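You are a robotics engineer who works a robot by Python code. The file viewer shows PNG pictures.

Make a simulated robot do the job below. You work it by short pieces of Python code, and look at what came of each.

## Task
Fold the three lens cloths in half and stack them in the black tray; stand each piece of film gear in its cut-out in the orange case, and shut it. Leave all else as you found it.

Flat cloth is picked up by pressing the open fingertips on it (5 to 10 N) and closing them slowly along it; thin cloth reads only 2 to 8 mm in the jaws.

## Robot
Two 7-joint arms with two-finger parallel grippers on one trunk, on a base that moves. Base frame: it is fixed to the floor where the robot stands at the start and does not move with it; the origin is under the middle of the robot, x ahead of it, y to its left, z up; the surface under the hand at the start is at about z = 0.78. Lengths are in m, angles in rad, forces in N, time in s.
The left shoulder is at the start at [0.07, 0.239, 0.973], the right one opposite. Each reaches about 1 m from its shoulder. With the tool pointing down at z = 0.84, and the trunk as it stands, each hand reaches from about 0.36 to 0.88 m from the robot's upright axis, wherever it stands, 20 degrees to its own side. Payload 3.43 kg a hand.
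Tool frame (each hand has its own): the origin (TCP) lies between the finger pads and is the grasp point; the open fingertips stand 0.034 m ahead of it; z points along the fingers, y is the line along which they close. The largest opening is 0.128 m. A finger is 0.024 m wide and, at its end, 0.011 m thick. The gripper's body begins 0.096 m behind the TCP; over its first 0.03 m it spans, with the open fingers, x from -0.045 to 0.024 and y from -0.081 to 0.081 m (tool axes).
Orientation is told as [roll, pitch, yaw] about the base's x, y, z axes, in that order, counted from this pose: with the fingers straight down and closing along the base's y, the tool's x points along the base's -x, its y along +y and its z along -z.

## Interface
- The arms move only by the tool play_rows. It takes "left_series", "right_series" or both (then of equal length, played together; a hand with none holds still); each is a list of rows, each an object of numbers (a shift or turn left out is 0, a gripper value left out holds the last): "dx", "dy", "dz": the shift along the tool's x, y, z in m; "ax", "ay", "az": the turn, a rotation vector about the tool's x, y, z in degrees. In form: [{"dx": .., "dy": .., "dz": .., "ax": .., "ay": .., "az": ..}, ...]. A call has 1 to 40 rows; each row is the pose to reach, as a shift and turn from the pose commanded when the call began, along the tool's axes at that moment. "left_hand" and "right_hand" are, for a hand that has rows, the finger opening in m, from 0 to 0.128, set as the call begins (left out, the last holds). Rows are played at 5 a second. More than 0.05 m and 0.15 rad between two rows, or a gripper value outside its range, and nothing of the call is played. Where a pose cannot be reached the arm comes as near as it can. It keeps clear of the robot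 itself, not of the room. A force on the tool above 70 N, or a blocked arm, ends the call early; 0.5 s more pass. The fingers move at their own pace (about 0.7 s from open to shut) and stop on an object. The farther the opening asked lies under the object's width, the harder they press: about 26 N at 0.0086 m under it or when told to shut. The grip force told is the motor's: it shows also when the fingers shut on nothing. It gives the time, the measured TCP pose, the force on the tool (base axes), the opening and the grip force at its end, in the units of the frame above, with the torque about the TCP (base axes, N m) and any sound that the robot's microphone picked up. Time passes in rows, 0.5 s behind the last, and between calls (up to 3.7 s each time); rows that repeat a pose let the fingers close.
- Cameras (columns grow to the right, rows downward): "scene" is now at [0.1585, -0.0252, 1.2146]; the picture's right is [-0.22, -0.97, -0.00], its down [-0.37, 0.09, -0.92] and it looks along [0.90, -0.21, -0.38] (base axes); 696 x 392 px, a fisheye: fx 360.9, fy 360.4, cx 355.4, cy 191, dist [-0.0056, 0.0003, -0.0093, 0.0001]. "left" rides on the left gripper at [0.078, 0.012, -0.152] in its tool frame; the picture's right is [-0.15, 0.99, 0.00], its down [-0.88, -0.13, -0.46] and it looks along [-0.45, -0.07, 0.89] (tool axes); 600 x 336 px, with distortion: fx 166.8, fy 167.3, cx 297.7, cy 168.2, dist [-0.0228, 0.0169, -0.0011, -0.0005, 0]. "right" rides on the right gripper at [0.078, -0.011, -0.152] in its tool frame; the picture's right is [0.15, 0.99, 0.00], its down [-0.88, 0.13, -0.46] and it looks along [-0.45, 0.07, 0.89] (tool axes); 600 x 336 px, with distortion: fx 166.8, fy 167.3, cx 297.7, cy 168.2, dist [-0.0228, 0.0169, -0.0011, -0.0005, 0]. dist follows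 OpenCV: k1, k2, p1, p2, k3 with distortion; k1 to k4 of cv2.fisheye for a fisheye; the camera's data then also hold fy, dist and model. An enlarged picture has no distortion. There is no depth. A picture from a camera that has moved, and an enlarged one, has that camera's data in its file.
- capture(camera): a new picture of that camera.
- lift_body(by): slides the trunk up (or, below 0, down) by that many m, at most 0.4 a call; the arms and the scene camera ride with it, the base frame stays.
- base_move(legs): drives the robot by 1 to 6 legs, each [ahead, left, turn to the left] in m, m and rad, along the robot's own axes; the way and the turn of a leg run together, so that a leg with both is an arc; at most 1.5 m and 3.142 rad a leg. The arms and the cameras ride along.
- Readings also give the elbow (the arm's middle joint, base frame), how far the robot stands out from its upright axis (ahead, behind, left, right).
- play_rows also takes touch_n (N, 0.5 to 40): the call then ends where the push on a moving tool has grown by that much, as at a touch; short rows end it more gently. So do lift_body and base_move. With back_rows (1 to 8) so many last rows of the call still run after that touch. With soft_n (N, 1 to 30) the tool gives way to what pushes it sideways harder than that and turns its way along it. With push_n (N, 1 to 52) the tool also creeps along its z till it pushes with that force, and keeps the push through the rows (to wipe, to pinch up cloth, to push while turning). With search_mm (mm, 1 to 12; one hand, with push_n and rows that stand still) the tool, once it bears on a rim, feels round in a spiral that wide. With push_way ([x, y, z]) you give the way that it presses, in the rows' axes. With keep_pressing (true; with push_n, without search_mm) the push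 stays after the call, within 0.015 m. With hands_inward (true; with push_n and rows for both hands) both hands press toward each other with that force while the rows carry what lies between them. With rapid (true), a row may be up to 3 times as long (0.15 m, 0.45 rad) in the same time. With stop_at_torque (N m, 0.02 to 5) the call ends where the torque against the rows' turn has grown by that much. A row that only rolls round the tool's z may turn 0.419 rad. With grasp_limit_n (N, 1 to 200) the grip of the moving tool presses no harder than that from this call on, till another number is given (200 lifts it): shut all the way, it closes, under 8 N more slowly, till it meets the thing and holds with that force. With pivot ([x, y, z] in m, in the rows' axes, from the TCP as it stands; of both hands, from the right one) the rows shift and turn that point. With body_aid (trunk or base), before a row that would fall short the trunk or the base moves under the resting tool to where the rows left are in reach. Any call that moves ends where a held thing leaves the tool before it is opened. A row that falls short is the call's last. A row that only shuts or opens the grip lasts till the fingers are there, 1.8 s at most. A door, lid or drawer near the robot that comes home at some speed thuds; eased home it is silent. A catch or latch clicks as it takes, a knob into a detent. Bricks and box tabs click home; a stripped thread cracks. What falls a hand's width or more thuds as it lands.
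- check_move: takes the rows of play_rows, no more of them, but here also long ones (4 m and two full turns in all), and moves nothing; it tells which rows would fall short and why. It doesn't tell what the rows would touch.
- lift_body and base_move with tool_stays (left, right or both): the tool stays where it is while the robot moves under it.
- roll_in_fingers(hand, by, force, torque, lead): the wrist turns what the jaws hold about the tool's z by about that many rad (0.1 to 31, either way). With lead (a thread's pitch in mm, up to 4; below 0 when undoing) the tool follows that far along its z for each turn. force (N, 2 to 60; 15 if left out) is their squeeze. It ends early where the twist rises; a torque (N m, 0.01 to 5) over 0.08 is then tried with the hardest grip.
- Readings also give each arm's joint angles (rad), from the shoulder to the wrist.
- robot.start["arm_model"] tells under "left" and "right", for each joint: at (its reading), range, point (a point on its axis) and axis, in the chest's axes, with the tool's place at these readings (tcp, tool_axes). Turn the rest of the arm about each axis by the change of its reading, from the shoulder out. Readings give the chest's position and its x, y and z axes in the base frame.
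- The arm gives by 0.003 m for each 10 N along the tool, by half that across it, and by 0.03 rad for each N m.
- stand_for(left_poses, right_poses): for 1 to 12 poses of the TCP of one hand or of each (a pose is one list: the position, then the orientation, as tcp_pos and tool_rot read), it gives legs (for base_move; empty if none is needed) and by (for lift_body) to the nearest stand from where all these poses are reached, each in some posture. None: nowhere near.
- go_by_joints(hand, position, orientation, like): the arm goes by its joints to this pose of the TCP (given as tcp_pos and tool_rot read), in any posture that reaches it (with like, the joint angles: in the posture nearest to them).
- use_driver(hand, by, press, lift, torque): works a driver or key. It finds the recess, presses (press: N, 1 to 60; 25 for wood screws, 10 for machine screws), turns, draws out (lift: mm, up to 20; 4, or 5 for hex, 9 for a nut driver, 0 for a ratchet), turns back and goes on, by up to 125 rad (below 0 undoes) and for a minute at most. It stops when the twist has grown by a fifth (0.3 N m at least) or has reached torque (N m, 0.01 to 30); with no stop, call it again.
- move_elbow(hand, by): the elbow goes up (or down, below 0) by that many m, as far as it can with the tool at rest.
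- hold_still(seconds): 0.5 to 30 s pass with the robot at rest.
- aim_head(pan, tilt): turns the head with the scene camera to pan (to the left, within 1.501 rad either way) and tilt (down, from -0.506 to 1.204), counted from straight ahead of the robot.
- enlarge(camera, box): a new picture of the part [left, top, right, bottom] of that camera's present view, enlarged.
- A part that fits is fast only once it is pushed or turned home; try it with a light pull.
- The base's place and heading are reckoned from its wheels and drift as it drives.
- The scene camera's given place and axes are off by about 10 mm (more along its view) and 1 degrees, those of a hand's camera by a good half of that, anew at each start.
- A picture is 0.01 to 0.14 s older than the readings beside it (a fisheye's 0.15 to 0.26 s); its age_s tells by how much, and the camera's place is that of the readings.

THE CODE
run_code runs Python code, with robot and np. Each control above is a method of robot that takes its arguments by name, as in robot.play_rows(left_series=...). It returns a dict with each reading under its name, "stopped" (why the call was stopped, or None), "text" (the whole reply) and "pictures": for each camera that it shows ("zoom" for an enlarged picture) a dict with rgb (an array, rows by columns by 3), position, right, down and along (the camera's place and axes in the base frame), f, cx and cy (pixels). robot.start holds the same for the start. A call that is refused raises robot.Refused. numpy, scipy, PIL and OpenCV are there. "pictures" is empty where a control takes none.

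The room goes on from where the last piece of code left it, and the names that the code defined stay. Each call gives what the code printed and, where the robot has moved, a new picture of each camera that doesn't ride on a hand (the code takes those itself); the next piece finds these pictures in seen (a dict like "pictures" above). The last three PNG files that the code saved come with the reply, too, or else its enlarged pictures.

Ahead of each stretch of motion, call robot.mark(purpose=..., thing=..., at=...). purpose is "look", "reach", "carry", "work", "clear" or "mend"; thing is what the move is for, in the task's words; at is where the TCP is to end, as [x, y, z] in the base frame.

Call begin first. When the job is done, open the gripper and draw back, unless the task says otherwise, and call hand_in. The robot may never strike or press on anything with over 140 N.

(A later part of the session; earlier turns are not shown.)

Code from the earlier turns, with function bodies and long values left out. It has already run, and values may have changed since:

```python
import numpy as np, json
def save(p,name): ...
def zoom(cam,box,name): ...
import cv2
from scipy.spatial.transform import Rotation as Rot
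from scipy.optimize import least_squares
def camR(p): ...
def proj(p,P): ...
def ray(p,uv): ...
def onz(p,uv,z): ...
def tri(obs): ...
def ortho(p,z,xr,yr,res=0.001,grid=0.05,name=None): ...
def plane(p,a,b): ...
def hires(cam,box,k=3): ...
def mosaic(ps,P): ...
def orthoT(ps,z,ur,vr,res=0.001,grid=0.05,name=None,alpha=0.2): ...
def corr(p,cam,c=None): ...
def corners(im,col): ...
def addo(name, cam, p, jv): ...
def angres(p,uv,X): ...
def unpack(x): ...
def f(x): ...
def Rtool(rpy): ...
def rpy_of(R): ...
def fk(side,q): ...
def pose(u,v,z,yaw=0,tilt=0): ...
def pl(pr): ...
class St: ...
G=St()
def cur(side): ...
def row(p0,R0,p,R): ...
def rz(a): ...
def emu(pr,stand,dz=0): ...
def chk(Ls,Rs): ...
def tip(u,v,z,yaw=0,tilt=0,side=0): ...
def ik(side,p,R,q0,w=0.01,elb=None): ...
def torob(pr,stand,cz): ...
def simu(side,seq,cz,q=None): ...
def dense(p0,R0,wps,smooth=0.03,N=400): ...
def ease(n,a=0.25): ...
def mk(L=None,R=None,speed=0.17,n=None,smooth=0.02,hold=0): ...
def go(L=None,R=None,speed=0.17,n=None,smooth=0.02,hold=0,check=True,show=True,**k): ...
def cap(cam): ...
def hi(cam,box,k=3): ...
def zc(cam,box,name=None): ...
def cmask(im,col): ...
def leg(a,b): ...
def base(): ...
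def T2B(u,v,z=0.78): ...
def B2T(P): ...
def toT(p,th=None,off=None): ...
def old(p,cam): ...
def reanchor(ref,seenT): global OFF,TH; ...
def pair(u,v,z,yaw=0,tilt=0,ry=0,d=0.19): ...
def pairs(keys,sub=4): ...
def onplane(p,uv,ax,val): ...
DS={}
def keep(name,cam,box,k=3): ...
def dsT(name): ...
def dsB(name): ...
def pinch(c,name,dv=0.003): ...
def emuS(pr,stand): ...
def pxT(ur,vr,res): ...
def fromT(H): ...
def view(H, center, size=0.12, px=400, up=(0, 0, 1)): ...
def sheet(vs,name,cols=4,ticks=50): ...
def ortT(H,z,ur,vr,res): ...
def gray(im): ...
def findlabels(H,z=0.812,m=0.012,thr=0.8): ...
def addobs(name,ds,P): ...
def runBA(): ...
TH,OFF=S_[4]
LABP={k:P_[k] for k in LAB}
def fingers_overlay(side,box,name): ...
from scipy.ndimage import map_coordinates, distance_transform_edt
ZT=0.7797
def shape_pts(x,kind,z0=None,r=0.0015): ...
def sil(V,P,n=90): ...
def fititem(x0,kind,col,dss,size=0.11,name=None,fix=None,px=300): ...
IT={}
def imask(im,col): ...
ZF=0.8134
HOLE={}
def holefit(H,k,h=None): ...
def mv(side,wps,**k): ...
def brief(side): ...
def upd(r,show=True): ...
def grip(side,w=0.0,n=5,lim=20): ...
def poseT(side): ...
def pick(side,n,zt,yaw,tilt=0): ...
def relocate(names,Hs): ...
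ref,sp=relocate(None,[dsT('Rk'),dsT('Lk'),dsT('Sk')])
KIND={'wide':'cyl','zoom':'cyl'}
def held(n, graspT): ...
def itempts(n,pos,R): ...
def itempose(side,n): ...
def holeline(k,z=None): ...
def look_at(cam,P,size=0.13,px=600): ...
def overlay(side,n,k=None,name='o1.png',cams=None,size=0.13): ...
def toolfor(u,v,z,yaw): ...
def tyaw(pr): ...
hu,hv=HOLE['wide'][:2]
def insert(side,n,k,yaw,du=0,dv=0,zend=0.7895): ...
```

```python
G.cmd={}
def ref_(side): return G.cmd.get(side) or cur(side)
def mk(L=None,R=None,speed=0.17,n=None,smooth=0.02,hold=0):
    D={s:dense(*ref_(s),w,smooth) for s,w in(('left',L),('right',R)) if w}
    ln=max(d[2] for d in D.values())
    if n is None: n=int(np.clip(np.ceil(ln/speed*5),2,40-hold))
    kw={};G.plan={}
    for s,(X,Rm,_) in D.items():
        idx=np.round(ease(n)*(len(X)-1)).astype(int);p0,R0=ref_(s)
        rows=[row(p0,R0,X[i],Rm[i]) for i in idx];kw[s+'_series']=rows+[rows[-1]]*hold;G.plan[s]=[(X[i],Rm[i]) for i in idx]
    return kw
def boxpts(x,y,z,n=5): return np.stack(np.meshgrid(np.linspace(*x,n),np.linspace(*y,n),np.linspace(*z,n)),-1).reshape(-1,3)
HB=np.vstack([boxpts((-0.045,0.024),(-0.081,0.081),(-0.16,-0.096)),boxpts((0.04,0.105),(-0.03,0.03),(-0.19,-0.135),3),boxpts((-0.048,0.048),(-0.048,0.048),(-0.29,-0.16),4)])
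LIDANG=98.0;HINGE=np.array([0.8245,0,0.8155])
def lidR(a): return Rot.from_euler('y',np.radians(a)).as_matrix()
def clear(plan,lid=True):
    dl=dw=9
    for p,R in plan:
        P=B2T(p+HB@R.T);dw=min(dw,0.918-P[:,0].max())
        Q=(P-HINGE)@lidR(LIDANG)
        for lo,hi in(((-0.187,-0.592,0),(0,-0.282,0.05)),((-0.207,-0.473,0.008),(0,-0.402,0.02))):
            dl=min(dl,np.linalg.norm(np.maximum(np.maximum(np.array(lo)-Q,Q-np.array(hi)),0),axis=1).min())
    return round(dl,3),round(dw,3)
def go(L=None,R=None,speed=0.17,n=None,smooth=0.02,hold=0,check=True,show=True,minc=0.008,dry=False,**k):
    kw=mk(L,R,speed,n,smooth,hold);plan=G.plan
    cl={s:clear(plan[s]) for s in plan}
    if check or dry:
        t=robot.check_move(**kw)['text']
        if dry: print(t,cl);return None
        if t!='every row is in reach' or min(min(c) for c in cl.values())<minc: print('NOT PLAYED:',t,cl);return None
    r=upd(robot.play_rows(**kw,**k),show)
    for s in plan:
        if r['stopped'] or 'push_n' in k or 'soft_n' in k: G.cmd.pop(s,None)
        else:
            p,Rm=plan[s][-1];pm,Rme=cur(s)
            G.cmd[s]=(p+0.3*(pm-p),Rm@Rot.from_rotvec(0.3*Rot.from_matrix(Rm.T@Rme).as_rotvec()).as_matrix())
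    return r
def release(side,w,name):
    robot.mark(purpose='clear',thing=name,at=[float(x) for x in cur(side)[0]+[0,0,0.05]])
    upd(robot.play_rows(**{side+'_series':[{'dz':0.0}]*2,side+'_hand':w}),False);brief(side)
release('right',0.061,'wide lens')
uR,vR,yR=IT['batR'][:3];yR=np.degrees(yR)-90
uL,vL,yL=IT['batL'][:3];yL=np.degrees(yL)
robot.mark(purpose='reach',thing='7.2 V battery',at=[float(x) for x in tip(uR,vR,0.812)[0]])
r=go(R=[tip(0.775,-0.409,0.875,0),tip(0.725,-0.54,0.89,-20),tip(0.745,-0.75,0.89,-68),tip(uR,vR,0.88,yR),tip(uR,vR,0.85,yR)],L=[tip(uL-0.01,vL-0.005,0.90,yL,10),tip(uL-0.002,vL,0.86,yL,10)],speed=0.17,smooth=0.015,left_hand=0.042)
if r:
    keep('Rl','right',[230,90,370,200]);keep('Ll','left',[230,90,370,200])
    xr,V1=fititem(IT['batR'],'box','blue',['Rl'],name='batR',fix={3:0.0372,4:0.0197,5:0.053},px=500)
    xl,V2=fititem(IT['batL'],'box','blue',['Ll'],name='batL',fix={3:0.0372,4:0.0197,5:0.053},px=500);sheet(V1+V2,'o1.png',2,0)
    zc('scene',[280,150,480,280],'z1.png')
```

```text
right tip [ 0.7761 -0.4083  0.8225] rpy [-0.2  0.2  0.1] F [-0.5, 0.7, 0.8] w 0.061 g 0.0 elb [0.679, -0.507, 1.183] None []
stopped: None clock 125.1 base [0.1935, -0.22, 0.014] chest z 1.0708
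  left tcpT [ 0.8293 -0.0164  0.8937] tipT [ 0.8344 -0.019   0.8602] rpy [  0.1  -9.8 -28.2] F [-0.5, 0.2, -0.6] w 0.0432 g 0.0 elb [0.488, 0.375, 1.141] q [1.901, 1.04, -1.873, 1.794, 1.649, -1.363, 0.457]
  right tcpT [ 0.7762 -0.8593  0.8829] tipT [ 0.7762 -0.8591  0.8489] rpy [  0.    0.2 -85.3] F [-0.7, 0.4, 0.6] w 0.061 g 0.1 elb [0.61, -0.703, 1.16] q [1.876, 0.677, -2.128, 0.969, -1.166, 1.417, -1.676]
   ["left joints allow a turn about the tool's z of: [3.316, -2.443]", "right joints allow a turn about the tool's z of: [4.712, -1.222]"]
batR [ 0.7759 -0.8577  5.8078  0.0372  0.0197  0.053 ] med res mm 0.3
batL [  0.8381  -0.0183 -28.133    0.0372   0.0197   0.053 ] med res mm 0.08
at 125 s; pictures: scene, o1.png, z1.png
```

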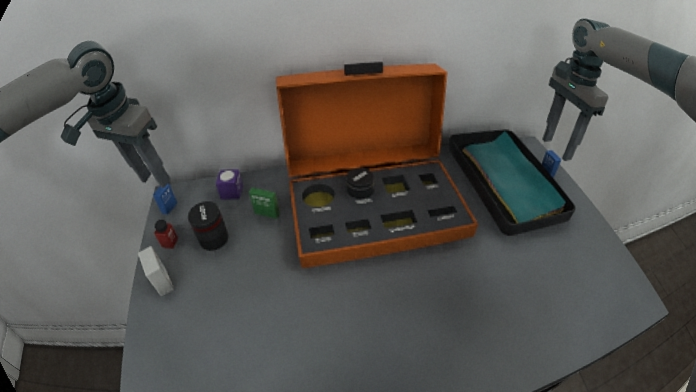

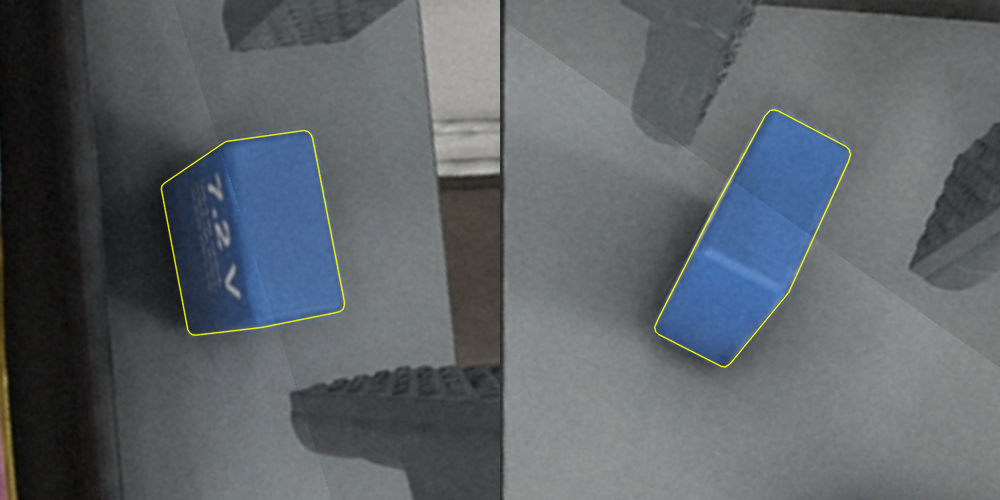

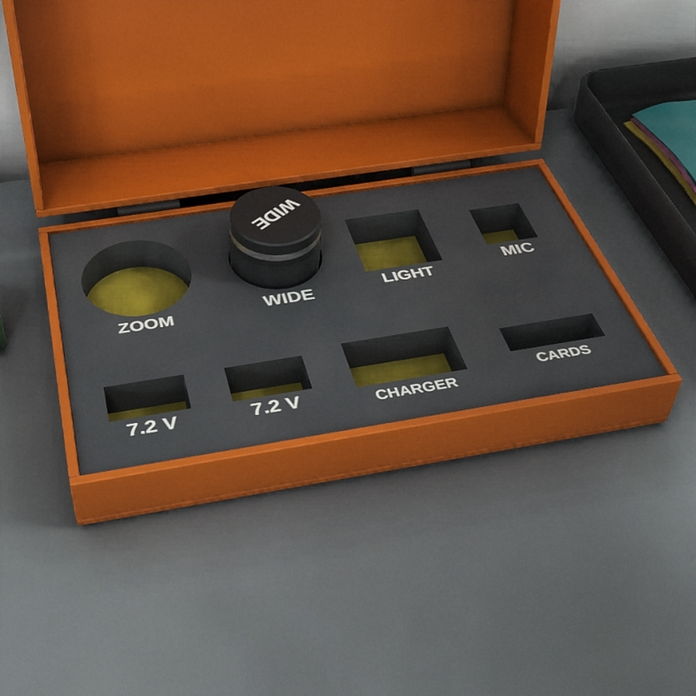

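```python
IT['batR']=xr;IT['batL']=xl
def gpose(n,zt,yaw,tilt=0):
    u,v=IT[n][:2];pr=tip(u,v,zt,yaw,tilt);off=-pr[1][:,2]*0.009;off[2]=0;return (pr[0]-off,pr[1])
def up(pr,h): return (pr[0]+[0,0,h],pr[1])
gR=gpose('batR',0.812,np.degrees(xr[2])-90);gL=gpose('batL',0.813,np.degrees(xl[2]),10)
r=go(L=[up(gL,0.028),gL],R=[up(gR,0.028),gR],speed=0.06,smooth=0.005,hold=1,show=False);brief('left');brief('right')
if r and not r['stopped'] and max(abs(G.r['left_wrist_force'][2]),abs(G.r['right_wrist_force'][2]))<3.5:
    rows=[{'dz':0.0}]*2
    upd(robot.play_rows(left_series=rows,right_series=rows,left_hand=0.0,right_hand=0.0,grasp_limit_n=20),False);brief('left');brief('right')
    HELD={'left':held('batL',poseT('left')),'right':held('batR',poseT('right'))}
    G.held=HELD['left'];hu,hv=HOLE['b1'][:2];print([tyaw(toolfor(hu,hv,0.82,y)) for y in(90,-90)])
    lw=[up(gL,0.095),toolfor(0.76,-0.06,0.885,-50)]
    G.held=HELD['right'];hu,hv=HOLE['b2'][:2];print([tyaw(toolfor(hu,hv,0.82,y)) for y in(90,-90)])
    robot.mark(purpose='carry',thing='7.2 V battery',at=[float(x) for x in toolfor(hu,hv,0.792,90)[0]])
    r=go(L=lw,R=[up(gR,0.085),toolfor(0.70,-0.62,0.865,55),toolfor(hu,hv,0.86,90),toolfor(hu,hv,0.822,90)],speed=0.15,smooth=0.015,hold=2)
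    overlay('right','batR','b2',size=0.1);
```

```text
left tip [ 0.8395 -0.0185  0.813 ] rpy [  0.1  -9.8 -28.2] F [-0.9, 0.8, 0.0] w 0.0432 g 0.1 elb [0.494, 0.375, 1.121] None []
right tip [ 0.7767 -0.8578  0.8103] rpy [ -0.1   0.2 -84.2] F [0.0, 0.6, 0.2] w 0.061 g 0.1 elb [0.614, -0.704, 1.141] None []
left tip [ 0.8393 -0.0186  0.8129] rpy [  0.1  -9.9 -28.2] F [-0.4, 0.7, 0.0] w 0.0192 g 17.7 elb [0.494, 0.375, 1.12] None []
right tip [ 0.7769 -0.8569  0.81  ] rpy [  0.1   0.1 -84.1] F [-0.1, 0.1, 0.5] w 0.0373 g 17.8 elb [0.613, -0.705, 1.141] None []
[array([ 0. , -9.9, 90. ]), array([  0. ,  -9.9, -90. ])]
[array([0. , 0.1, 0. ]), array([   0. ,    0.1, -180. ])]
stopped: None clock 134.0 base [0.1935, -0.22, 0.014] chest z 1.071
  left tcpT [ 0.757  -0.056   0.9519] tipT [ 0.7608 -0.0607  0.9184] rpy [ -0.2 -10.1 -50. ] F [-0.1, 0.2, -0.7] w 0.0192 g 18.1 elb [0.473, 0.379, 1.163] q [2.0, 1.061, -1.805, 1.981, 1.773, -1.447, 0.246]
  right tcpT [ 0.6855 -0.385   0.8855] tipT [ 0.6854 -0.3849  0.8515] rpy [ 0.1  0.3 -0.2] F [-0.4, 0.6, -0.5] w 0.0373 g 17.5 elb [0.665, -0.539, 1.213] q [1.939, 0.267, -1.916, 1.768, -1.255, 1.274, -1.963]
   ["left joints allow a turn about the tool's z of: [3.142, -2.793]", "right joints allow a turn about the tool's z of: [5.411, -1.047]"]
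item at [ 0.686  -0.3849  0.8212] rpy [ 0.2 -0.1 89.8] ('off', array([-1.4, -0.1]))
at 134 s; pictures: scene, o1.png
```

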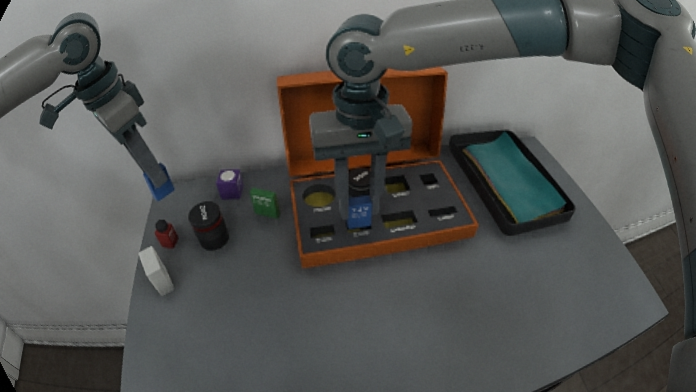

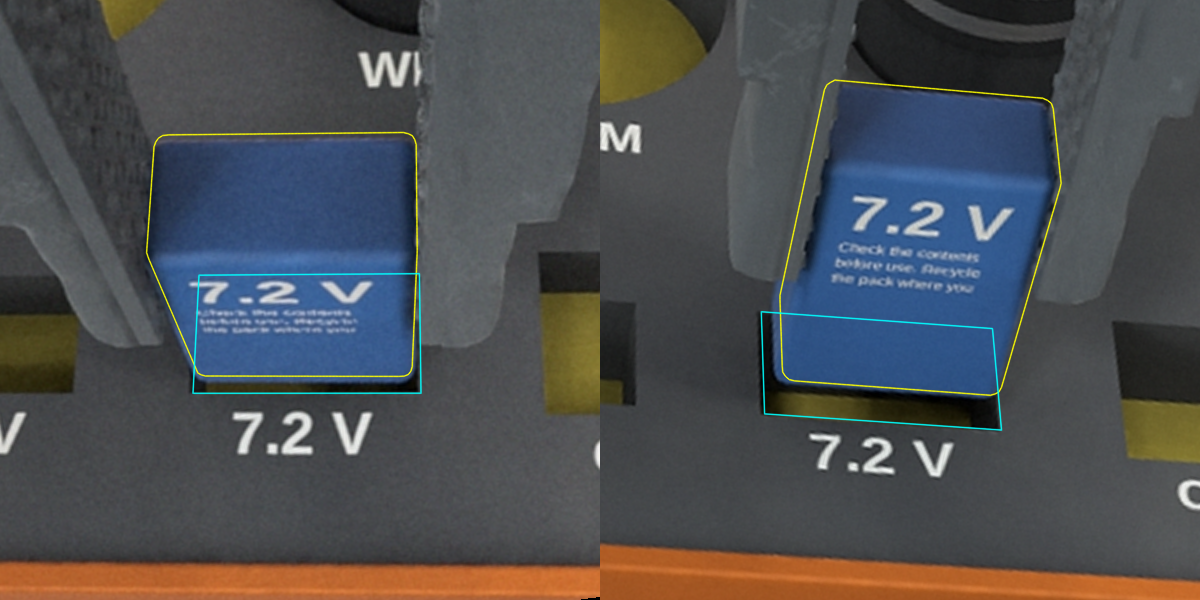

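```python
COL={'batL':'blue','batR':'blue','cards':'green','light':'purple','mic':'red','charger':'white'}
def refine_held(side,n):
    pos,R=itempose(side,n);size=0.12;px=500;V=look_at(side,pos+[0,0,IT[n][-1]/2],size,px);m=imask(V['rgb'],COL[n])
    D=(distance_transform_edt(~m)-distance_transform_edt(m)+np.where(m,0.5,-0.5))*size/px
    p,Rt=poseT(side);t,Ri=G.held;c=np.array([0,0,0.025])
    def hp(x):
        Rp=Rot.from_euler('y',x[1]).as_matrix();xd=Rt.T@(Rt[:,0]*[1,1,0]);xd/=np.linalg.norm(xd)
        return Rp@(t-c)+c+x[0]*xd+[0,x[2],0],Rp@Ri
    def f(x):
        t2,R2=hp(x);return np.r_[map_coordinates(D,sil(V,itempts(n,p+Rt@t2,Rt@R2),120).T[::-1],order=1,mode='nearest')/0.0005-x[3],x[1]/0.003,x[2]/0.0002]
    s=least_squares(f,np.zeros(4),loss='soft_l1',x_scale=[.001,.01,.001,1]);print('in hand: dx %.1f mm pitch %.1f deg dy %.1f'%(s.x[0]*1e3,np.degrees(s.x[1]),s.x[2]*1e3));G.held=hp(s.x)
def sync(side,g=0.8):
    if side in G.cmd:
        p,R=G.cmd[side];pm,Rm=cur(side);G.cmd[side]=(p+g*(pm-p),R)
refine_held('right','batR');sync('right');sync('left')
z=insert('right','batR','b2',90)
overlay('right','batR','b2',size=0.1);
```

```text
in hand: dx 1.6 mm pitch 0.1 deg dy 0.0
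right tip [ 0.6882 -0.3844  0.8231] rpy [ 0.  -0.1  0.3] F [0.2, 1.3, 1.0] w 0.0373 g 17.8 elb [0.671, -0.536, 1.195] stopped in row 7 (right hand): the force on the tool changed by as much as was asked; the commanded pose now lies on the row's line, as far along as the tool got []
item bottom [ 0.6874 -0.3843  0.7928]
item at [ 0.6874 -0.3843  0.7928] rpy [-0.1  0.  90.3] ('off', array([0. , 0.5]))
at 136 s; pictures: scene, o1.png
```

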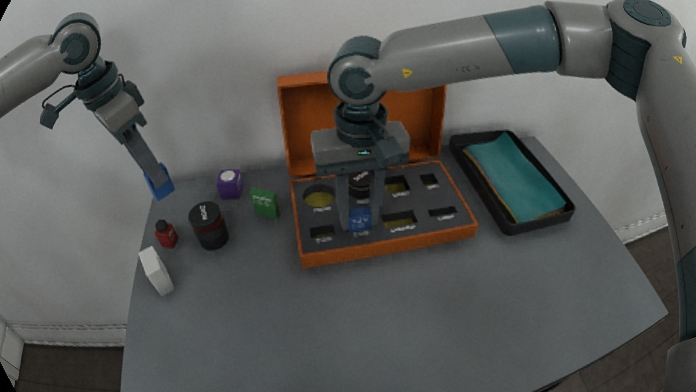

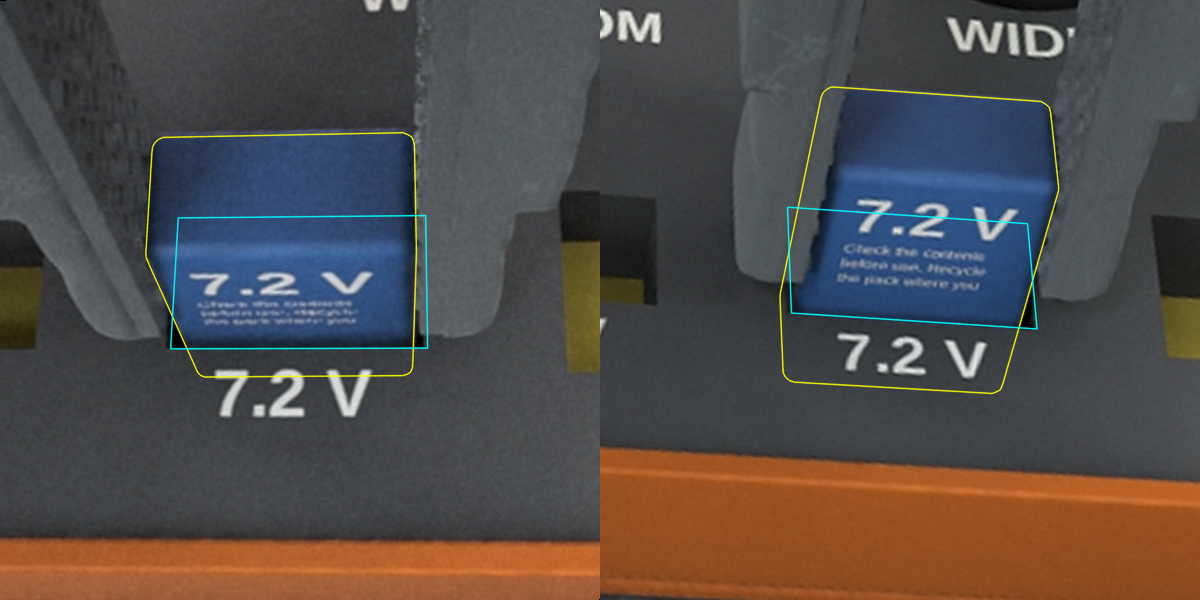

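```python
release('right',0.049,'7.2 V battery')
G.held=HELD['left'];refine_held('left','batL')
hu,hv=HOLE['b1'][:2]
robot.mark(purpose='carry',thing='7.2 V battery',at=[float(x) for x in toolfor(hu,hv,0.792,-90)[0]])
r=go(R=[tip(0.688,-0.385,0.875,0),tip(0.64,-0.52,0.92,-5),tip(0.58,-0.68,0.94,-15)],L=[toolfor(0.70,-0.21,0.885,-80),toolfor(hu,hv,0.865,-90),toolfor(hu,hv,0.822,-90)],speed=0.14,smooth=0.015,hold=2)
sync('left');sync('right')
overlay('left','batL','b1',size=0.1);
```

```text
right tip [ 0.6881 -0.3846  0.8232] rpy [0.  0.  0.3] F [-0.1, 1.1, 0.5] w 0.0491 g 0.1 elb [0.671, -0.536, 1.195] None []
in hand: dx -0.6 mm pitch 1.6 deg dy -0.5
stopped: None clock 141.2 base [0.1935, -0.22, 0.014] chest z 1.0714
  left tcpT [ 0.6875 -0.3168  0.8894] tipT [ 0.6874 -0.3238  0.8561] rpy [ -0.2 -11.9 -89.9] F [0.0, 0.2, -0.8] w 0.0192 g 17.7 elb [0.63, 0.217, 1.16] q [1.819, 0.541, -1.752, 1.97, 1.738, -1.232, 0.045]
  right tcpT [ 0.5795 -0.6796  0.9738] tipT [ 0.5795 -0.6794  0.9398] rpy [  0.3   0.  -15. ] F [-0.4, 0.4, -0.2] w 0.0491 g 0.1 elb [0.498, -0.795, 1.212] q [2.173, 0.974, -1.965, 2.011, -1.229, 1.534, -2.131]
   ["left joints allow a turn about the tool's z of: [2.967, -3.316]", "right joints allow a turn about the tool's z of: [5.236, -0.873]"]
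item at [ 0.6868 -0.3231  0.8229] rpy [ -0.2  -0.4 -89.9] ('off', array([-0.6, -0.4]))
at 141 s; pictures: scene, o1.png
```

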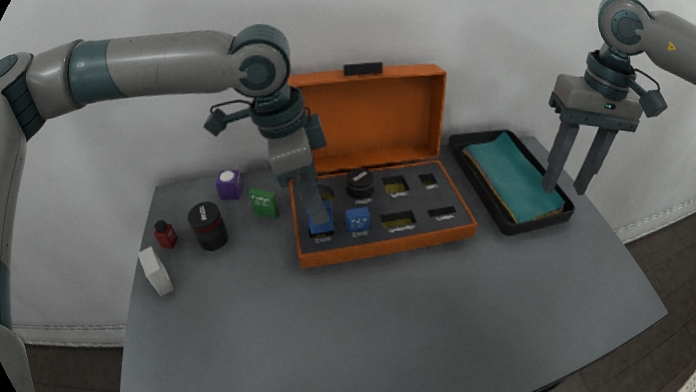

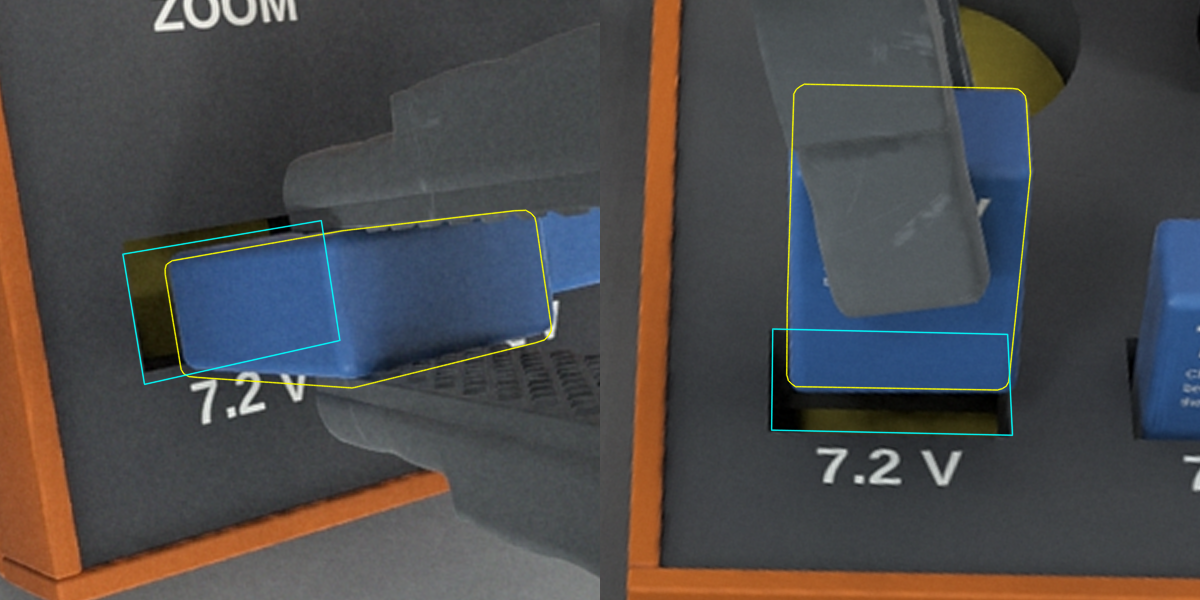

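```python
z=insert('left','batL','b1',-90,du=0.0008)
overlay('left','batL','b1',size=0.1);
```

```text
left tip [ 0.6885 -0.3233  0.8262] rpy [ -0.2 -11.4 -89.9] F [-0.3, -0.1, -0.5] w 0.0192 g 18.0 elb [0.635, 0.214, 1.143] stopped in row 7 (left hand): the force on the tool changed by as much as was asked; the commanded pose now lies on the row's line, as far along as the tool got []
item bottom [ 0.6879 -0.3224  0.7929]
item at [ 0.6879 -0.3224  0.7929] rpy [ -0.2   0.1 -89.9] ('off', array([0.5, 0.3]))
at 143 s; pictures: scene, o1.png
```

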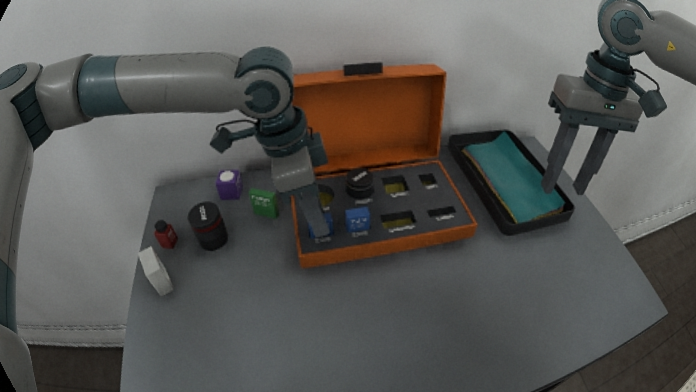

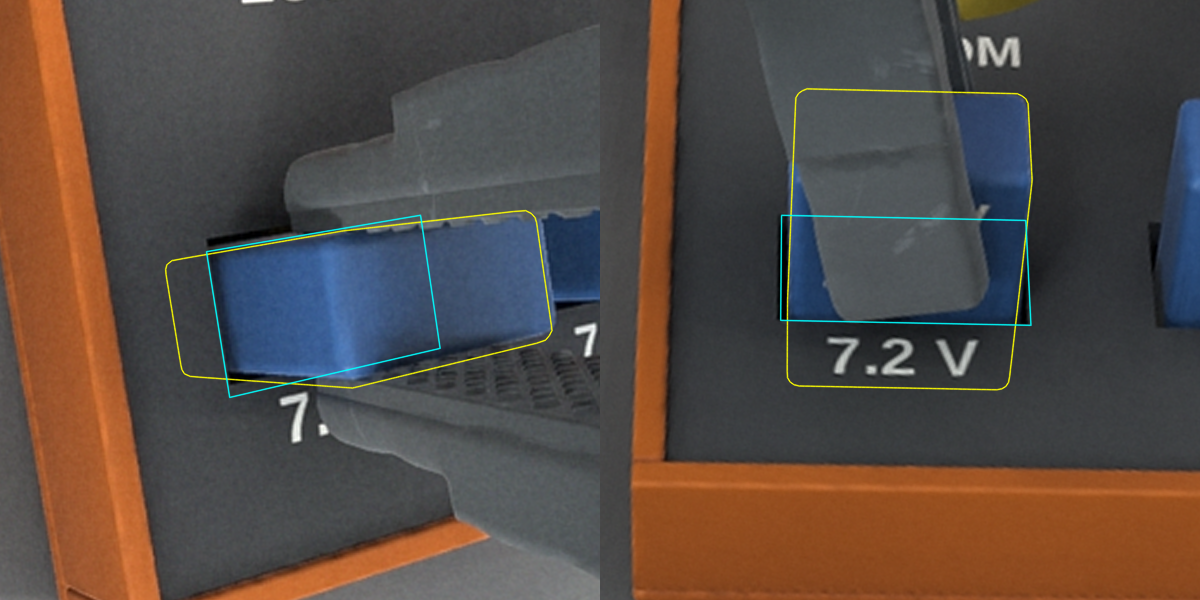

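```python
release('left',0.064,'7.2 V battery')
def approach(n,zt,yaw,tilt,wps,name,fix,w=None,hh=0.045,col=None):
    g=gpose(n,zt,yaw,tilt)
    robot.mark(purpose='reach',thing=name,at=[float(x) for x in g[0]])
    kw={} if w is None else {'left_hand':w}
    r=go(L=wps+[up(g,hh+0.03),up(g,hh)],speed=0.17,smooth=0.015,hold=1,show=False,**kw)
    if r is None: return
    brief('left');sync('left')
    keep('tmp','left',[220,90,380,200])
    x,V=fititem(IT[n],KIND.get(n,'box'),col or COL[n],['tmp'],name=n,fix=fix,px=500,size=0.13);sheet(V,'o1.png',1,0)
    print('shift mm',np.round((x[:2]-IT[n][:2])*1000,1));return x
x=approach('light',0.808,np.degrees(IT['light'][2]),10,[tip(0.688,-0.323,0.88,-90,11),tip(0.76,-0.20,0.90,-35,10)],'light',{3:0.0415,4:0.0415,5:0.0455})
```

```text
left tip [ 0.6887 -0.3233  0.8264] rpy [ -0.1 -11.3 -89.9] F [-0.9, -0.1, -0.4] w 0.0637 g 0.0 elb [0.635, 0.214, 1.143] None []
left tip [ 0.8571 -0.158   0.8524] rpy [ -0.3 -10.2 -10.4] F [-0.2, 0.0, -0.1] w 0.0637 g 0.0 elb [0.585, 0.282, 1.165] None []
light [  0.8557  -0.1565 -10.0547   0.0415   0.0415   0.0455] med res mm 0.16
shift mm [0.5 1. ]
at 148 s; pictures: scene, o1.png
```

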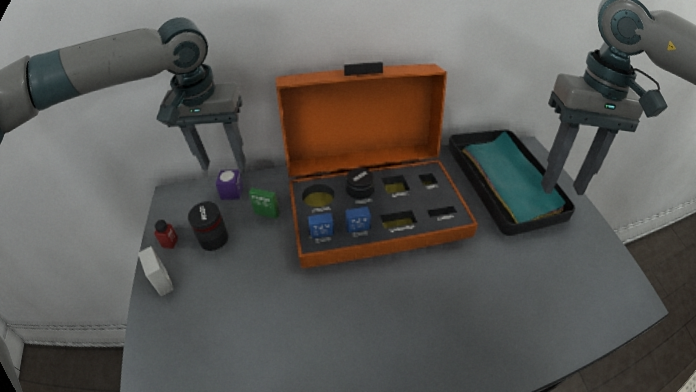

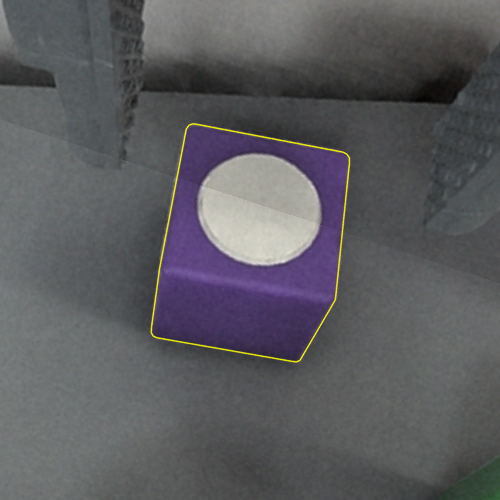

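```python
HB=np.vstack([HB,boxpts((-0.021,0.021),(-0.045,0.045),(-0.096,0.034),4)])
def take(n,zt,yaw,tilt=0):
    g=gpose(n,zt,yaw,tilt)
    r=go(L=[up(g,0.028),g],speed=0.06,smooth=0.005,hold=1,show=False)
    if r is None: return None
    brief('left')
    if r['stopped'] or abs(G.r['left_wrist_force'][2])>3.5: return None
    grip('left',n=2);G.held=held(n,poseT('left'));return g
def bring(n,k,name,g,yaw,mid,lift=0.095):
    hu,hv=HOLE[k][:2];print('tool at hole',tyaw(toolfor(hu,hv,0.82,yaw)))
    robot.mark(purpose='carry',thing=name,at=[float(x) for x in toolfor(hu,hv,0.792,yaw)[0]])
    r=go(L=[up(g,lift)]+[toolfor(*m) for m in mid]+[toolfor(hu,hv,0.87,yaw),toolfor(hu,hv,0.822,yaw)],speed=0.16,smooth=0.015,hold=2,show=False)
    if r is None: return
    brief('left');sync('left');overlay('left',n,k,size=0.11)
IT['light']=x
g=take('light',0.808,np.degrees(x[2]),10)
if g: bring('light','light','light',g,0,[(0.765,-0.20,0.875,-7),(0.755,-0.36,0.875,0)])
```

```text
left tip [ 0.8574 -0.1573  0.8083] rpy [ -0.3 -10.1 -10. ] F [0.0, 0.4, 0.1] w 0.0637 g 0.0 elb [0.591, 0.281, 1.146] None []
left tip [ 0.8573 -0.1569  0.8084] rpy [ -0.2 -10.  -10. ] F [0.4, 0.8, 0.1] w 0.0413 g 18.2 elb [0.591, 0.281, 1.146] None []
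tool at hole [ -0. -10.   0.]
left tip [ 0.7765 -0.4786  0.8505] rpy [ -0.2 -10.3  -0. ] F [-0.3, 0.4, -0.8] w 0.0413 g 18.2 elb [0.676, 0.005, 1.177] None []
item at [ 0.7751 -0.4787  0.8218] rpy [-0.2 -0.3 -0. ] ('off', array([-0.2, -0.9]))
at 155 s; pictures: scene, o1.png
```

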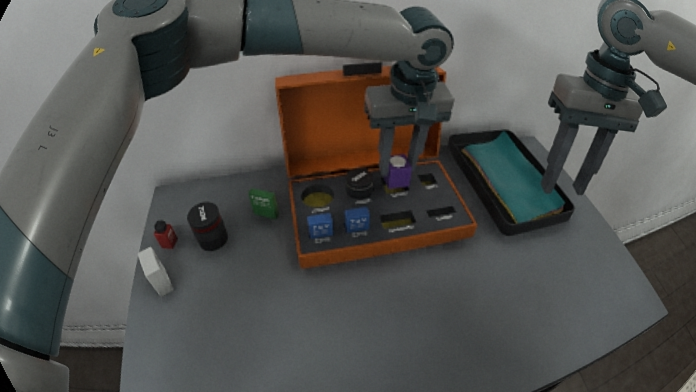

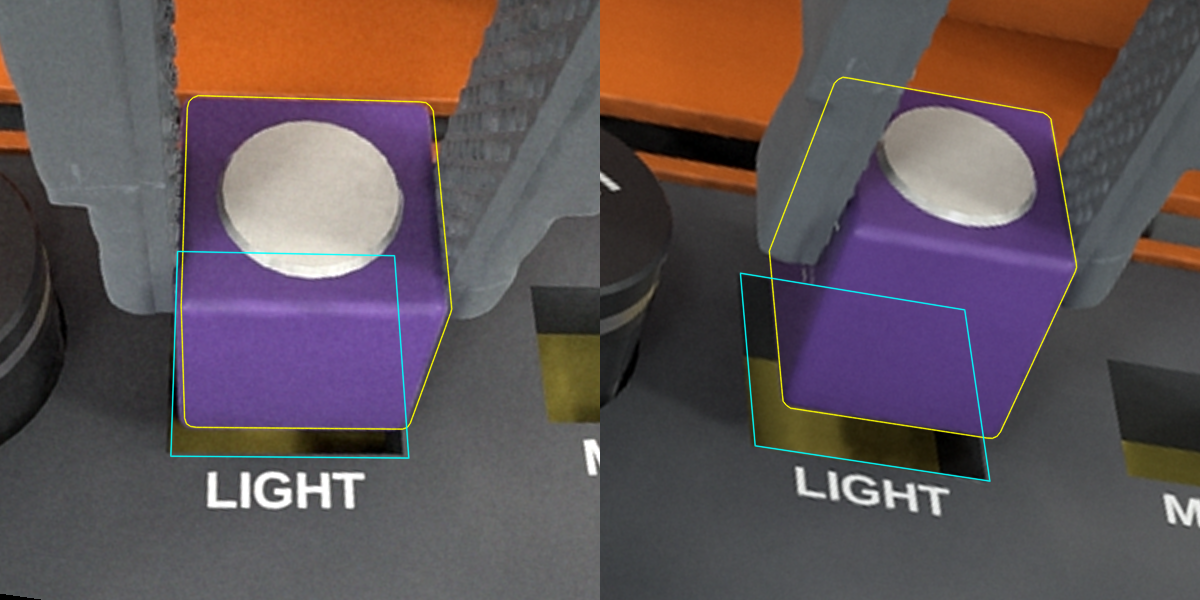

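```python
z=insert('left','light','light',0,du=0.0003)
if z<0.7945:
    release('left',0.051,'light')
    x=approach('mic',0.806,np.degrees(IT['mic'][2]),0,[tip(0.775,-0.478,0.885,0,10),tip(0.745,-0.25,0.90,-8,4)],'mic',{3:0.027,4:0.027,5:0.0395},hh=0.052)
    zc('scene',[280,150,480,280],'z1.png')
```

```text
left tip [ 0.7769 -0.4785  0.8214] rpy [ -0.1 -10.2  -0. ] F [0.3, 1.2, 0.5] w 0.0413 g 18.3 elb [0.679, 0.003, 1.163] stopped in row 7 (left hand): the force on the tool changed by as much as was asked; the commanded pose now lies on the row's line, as far along as the tool got []
item bottom [ 0.7754 -0.4785  0.7927]
left tip [ 0.777  -0.4774  0.8212] rpy [ -0.1 -10.1  -0.1] F [0.2, 0.2, -0.2] w 0.0513 g 0.1 elb [0.679, 0.004, 1.162] None []
left tip [ 0.7412 -0.0347  0.859 ] rpy [  0.2   0.1 -16.3] F [-0.7, 0.1, 0.4] w 0.0513 g 0.1 elb [0.487, 0.373, 1.151] None []
mic [  0.7413  -0.0349 -15.9275   0.0282   0.028    0.0395] med res mm 0.12
shift mm [0.5 0.1]
at 162 s; pictures: scene, o1.png, z1.png
```

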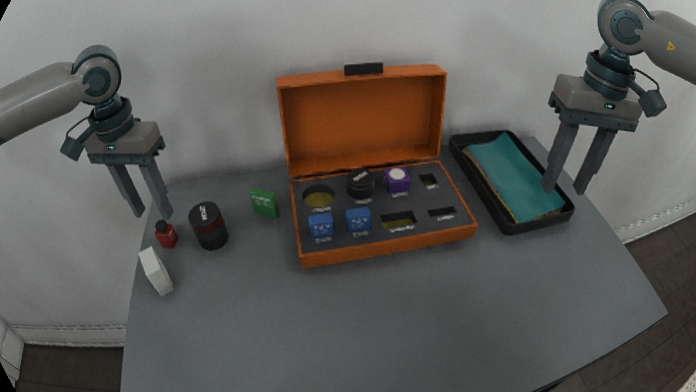

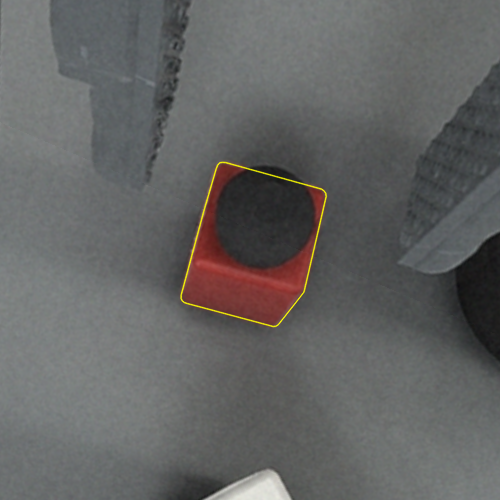

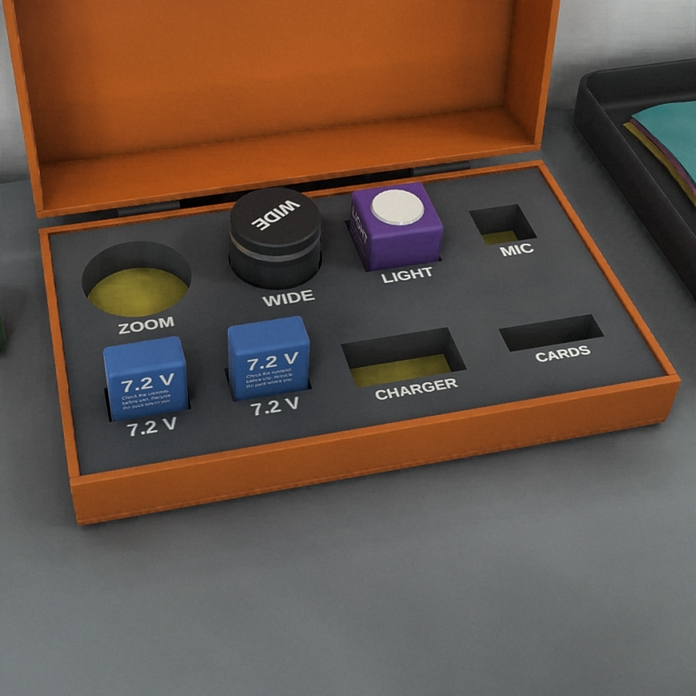

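```python
x[3:5]=0.0273;IT['mic']=x
g=take('mic',0.8055,np.degrees(x[2]),0)
if g: bring('mic','mic','mic',g,0,[(0.74,-0.12,0.88,-12),(0.755,-0.42,0.88,0)],lift=0.1)
```

```text
left tip [ 0.7412 -0.0342  0.8058] rpy [  0.2   0.2 -15.8] F [-1.0, 0.1, 0.0] w 0.0513 g 0.0 elb [0.493, 0.373, 1.132] None []
left tip [ 0.7413 -0.0346  0.8058] rpy [  0.2   0.3 -15.8] F [-0.8, -0.1, 0.5] w 0.027 g 17.9 elb [0.494, 0.373, 1.132] None []
tool at hole [0.  0.3 0. ]
left tip [ 0.747  -0.2686  0.9062] rpy [ 0.1  0.5 -6.2] F [-0.2, -0.1, -0.1] w 0.0 g 3.1 elb [0.623, 0.202, 1.21] stopped in row 11 (left hand): the held thing left the tool; the commanded pose is now the measured one []
item at [ 0.747  -0.2686  0.8801] rpy [ 0.1  0.2 -6.2] ('off', array([-28.3, 276.3]))
at 168 s; pictures: scene, o1.png
```

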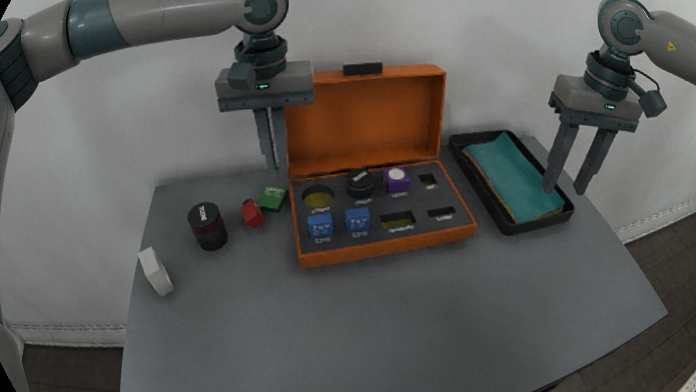

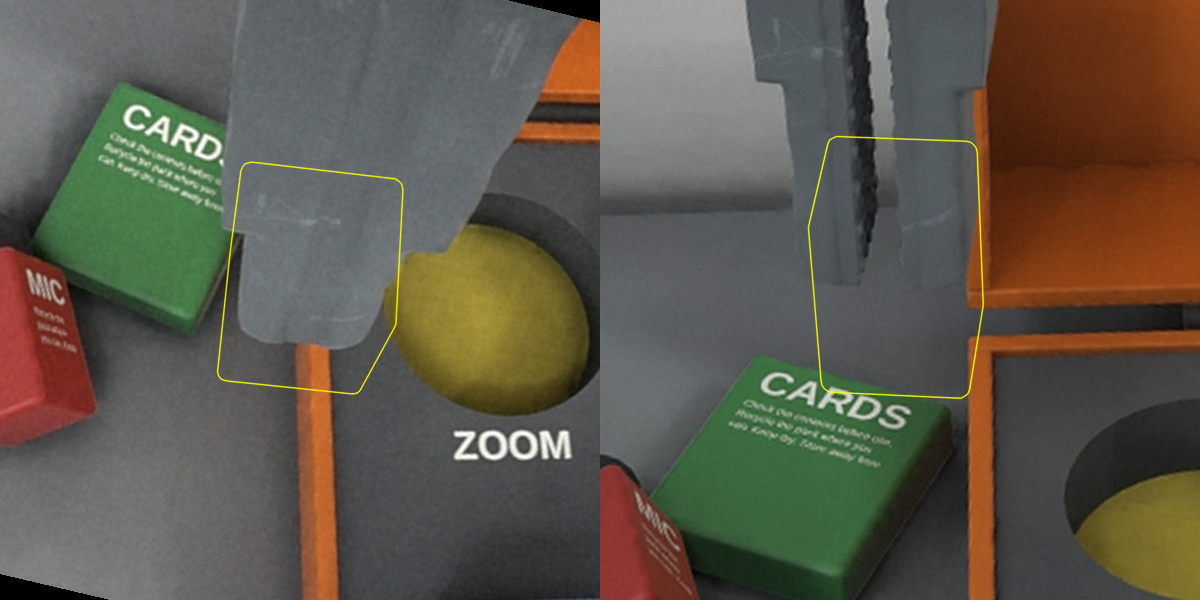

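```python
print(G.txt)
keep('Lm','left',[200,60,460,220],4);keep('Sm','scene',[180,160,310,260],5)
zc('scene',[185,160,305,280],'z1.png')
orthoT(dsB('Lm'),0.795,(0.66,0.92),(-0.32,-0.06),res=0.0003,grid=0.02,name='o1.png');
orthoT(dsB('Sm'),0.795,(0.66,0.92),(-0.32,-0.06),res=0.0003,grid=0.02,name='o2.png');
```

```text
clock: 167.8
left_tcp_pos: [0.7858, -0.0942, 0.9402]
left_tool_rot: [0.002, 0.009, 0.122]
left_wrist_force: [-0.2, -0.1, -0.1]
left_torque: [0.02, -0.03, -0.01]
left_width: 0.0
left_gripper_force: 3.1
left_joint angles: [1.951, 0.504, -1.831, 1.747, 1.892, -1.45, 1.288]
left_elbow: [0.623, 0.202, 1.21]
right_tcp_pos: [0.7161, -0.532, 0.9736]
right_tool_rot: [0.004, -0.002, -0.03]
right_wrist_force: [0.1, 0.5, 0.2]
right_torque: [-0.08, 0.0, -0.01]
right_width: 0.0491
right_gripper_force: 0.0
right_joint angles: [2.171, 0.974, -1.967, 2.011, -1.23, 1.532, -2.131]
right_elbow: [0.498, -0.795, 1.212]
left joints allow a turn about the tool's z of: [4.363, -2.094]
trunk travel left (down, up): [-0.552, 0.388]
robot x, y, heading: [0.1935, -0.2199, 0.014]
stands out: [0.65, 0.3, 0.49, 0.66]
chest position: [0.1975, -0.2231, 1.0719]
chest axes: [[0.9999, 0.0146, -0.004], [-0.0146, 0.9999, 0.0004], [0.004, -0.0004, 1.0]]
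head pan, tilt: [0.002, 0.721]
stopped in row 11 (left hand): the held thing left the tool; the commanded pose is now the measured one
at 168 s; pictures: z1.png, o1.png, o2.png
```

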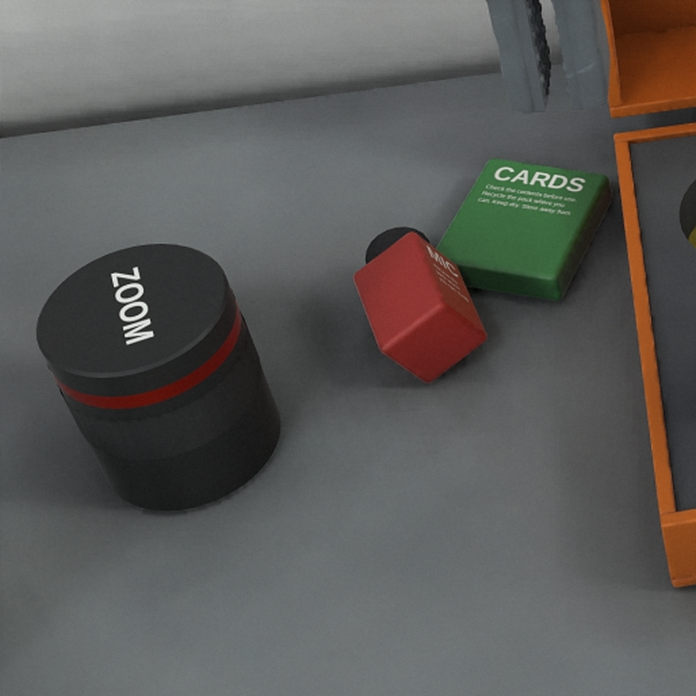

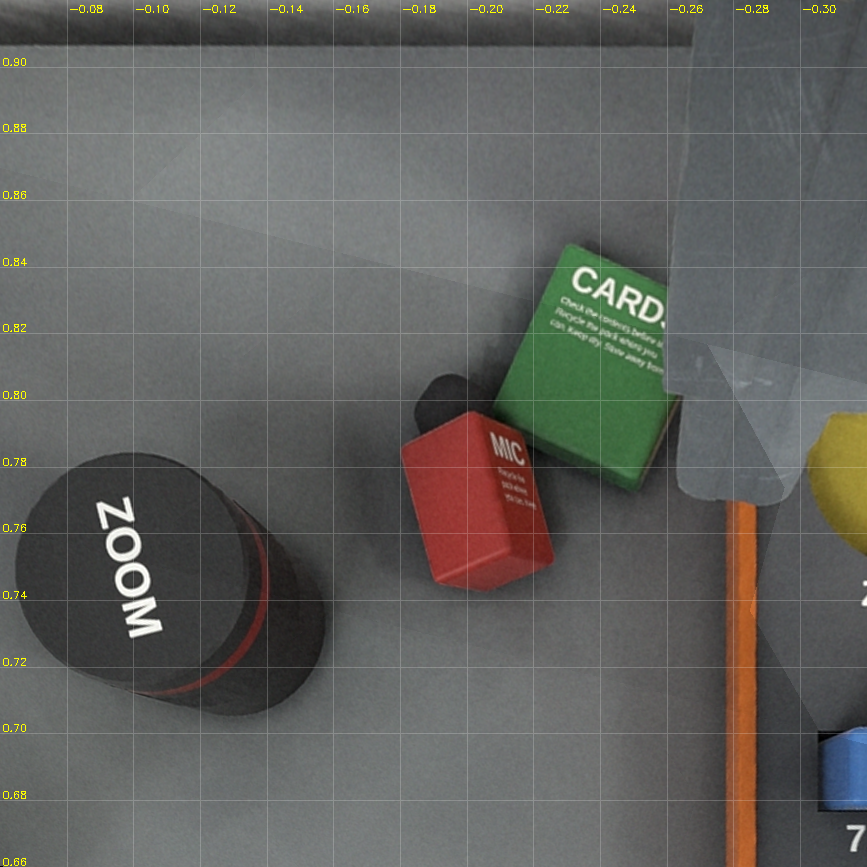

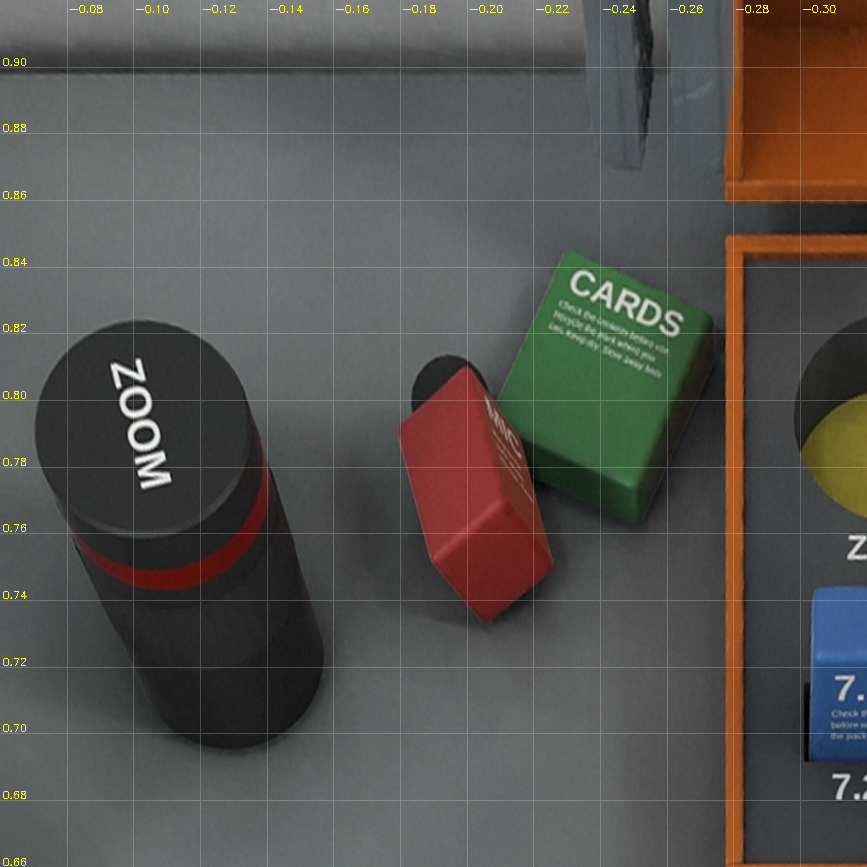

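```python
def grip(side,w=0.0,n=5,lim=30):
    upd(robot.play_rows(**{side+'_series':[{'dz':0.0}]*n,side+'_hand':w},grasp_limit_n=lim),False);brief(side)
x=approach('zoom',0.816,-25,0,[],'zoom lens',{2:0.0575,3:0.0676},w=0.082,hh=0.052,col='black')
```

```text
left tip [ 0.7363 -0.1247  0.8676] rpy [ -0.2   0.  -24.9] F [0.6, 0.4, 0.1] w 0.0821 g 0.2 elb [0.547, 0.322, 1.167] None []
zoom [ 0.7354 -0.1234  0.0575  0.0676] med res mm 1.19
shift mm [-0.7  1.9]
at 169 s; pictures: scene, o1.png
```

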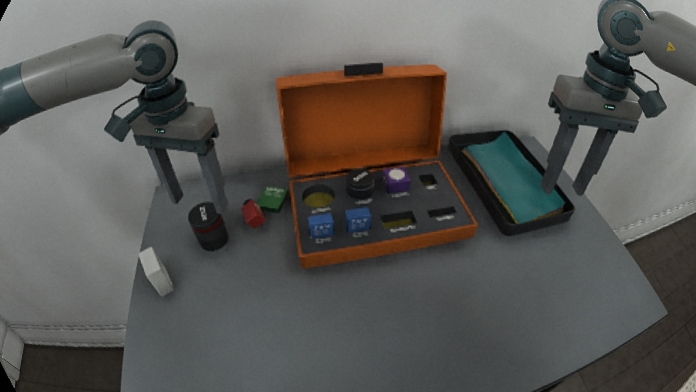

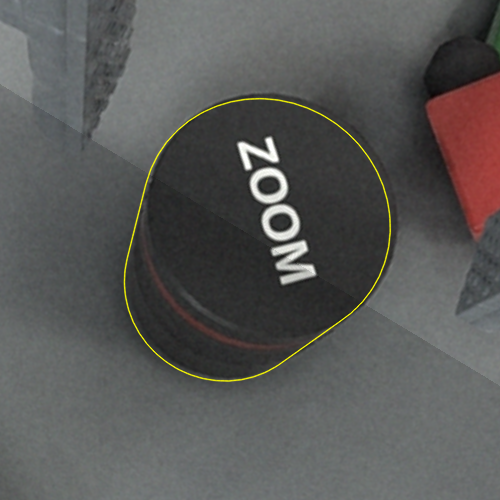

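```python
IT['zoom']=np.array([0.7365,-0.125,0.0573,0.0676])
def bring(n,k,name,g,yaw,mid,lift=0.095,top=0.87,speed=0.12):
    hu,hv=HOLE[k][:2];print('tool at hole',tyaw(toolfor(hu,hv,0.82,yaw)))
    robot.mark(purpose='carry',thing=name,at=[float(x) for x in toolfor(hu,hv,0.792,yaw)[0]])
    r=go(L=[up(g,lift)]+[toolfor(*m) for m in mid]+[toolfor(hu,hv,top,yaw),toolfor(hu,hv,0.822,yaw)],speed=speed,smooth=0.012,hold=2,show=False)
    if r is None: return
    brief('left');sync('left');overlay('left',n,k,size=0.12)
g=take('zoom',0.816,-25,0)
if g: bring('zoom','zoom','zoom lens',g,20,[(0.765,-0.24,0.845,14)],lift=0.062,top=0.845)
```

```text
left tip [ 0.7361 -0.1253  0.8161] rpy [ -0.1   0.1 -24.8] F [-0.2, 0.5, -0.2] w 0.0821 g 0.0 elb [0.555, 0.322, 1.144] None []
left tip [ 0.7361 -0.1254  0.8161] rpy [ -0.1   0.1 -24.8] F [0.2, 0.9, -0.4] w 0.0572 g 26.1 elb [0.555, 0.321, 1.144] None []
tool at hole [-0.1  0.1 -4.8]
left tip [ 0.7745 -0.3312  0.8585] rpy [-0.2 -0.1 -5. ] F [-0.2, 0.5, -2.4] w 0.0572 g 25.8 elb [0.6561, 0.144, 1.18] None []
item at [ 0.7749 -0.3313  0.8221] rpy [-0.1 -0.2 19.8] ('off', array([-0.4, -1.5]))
at 175 s; pictures: scene, o1.png
```

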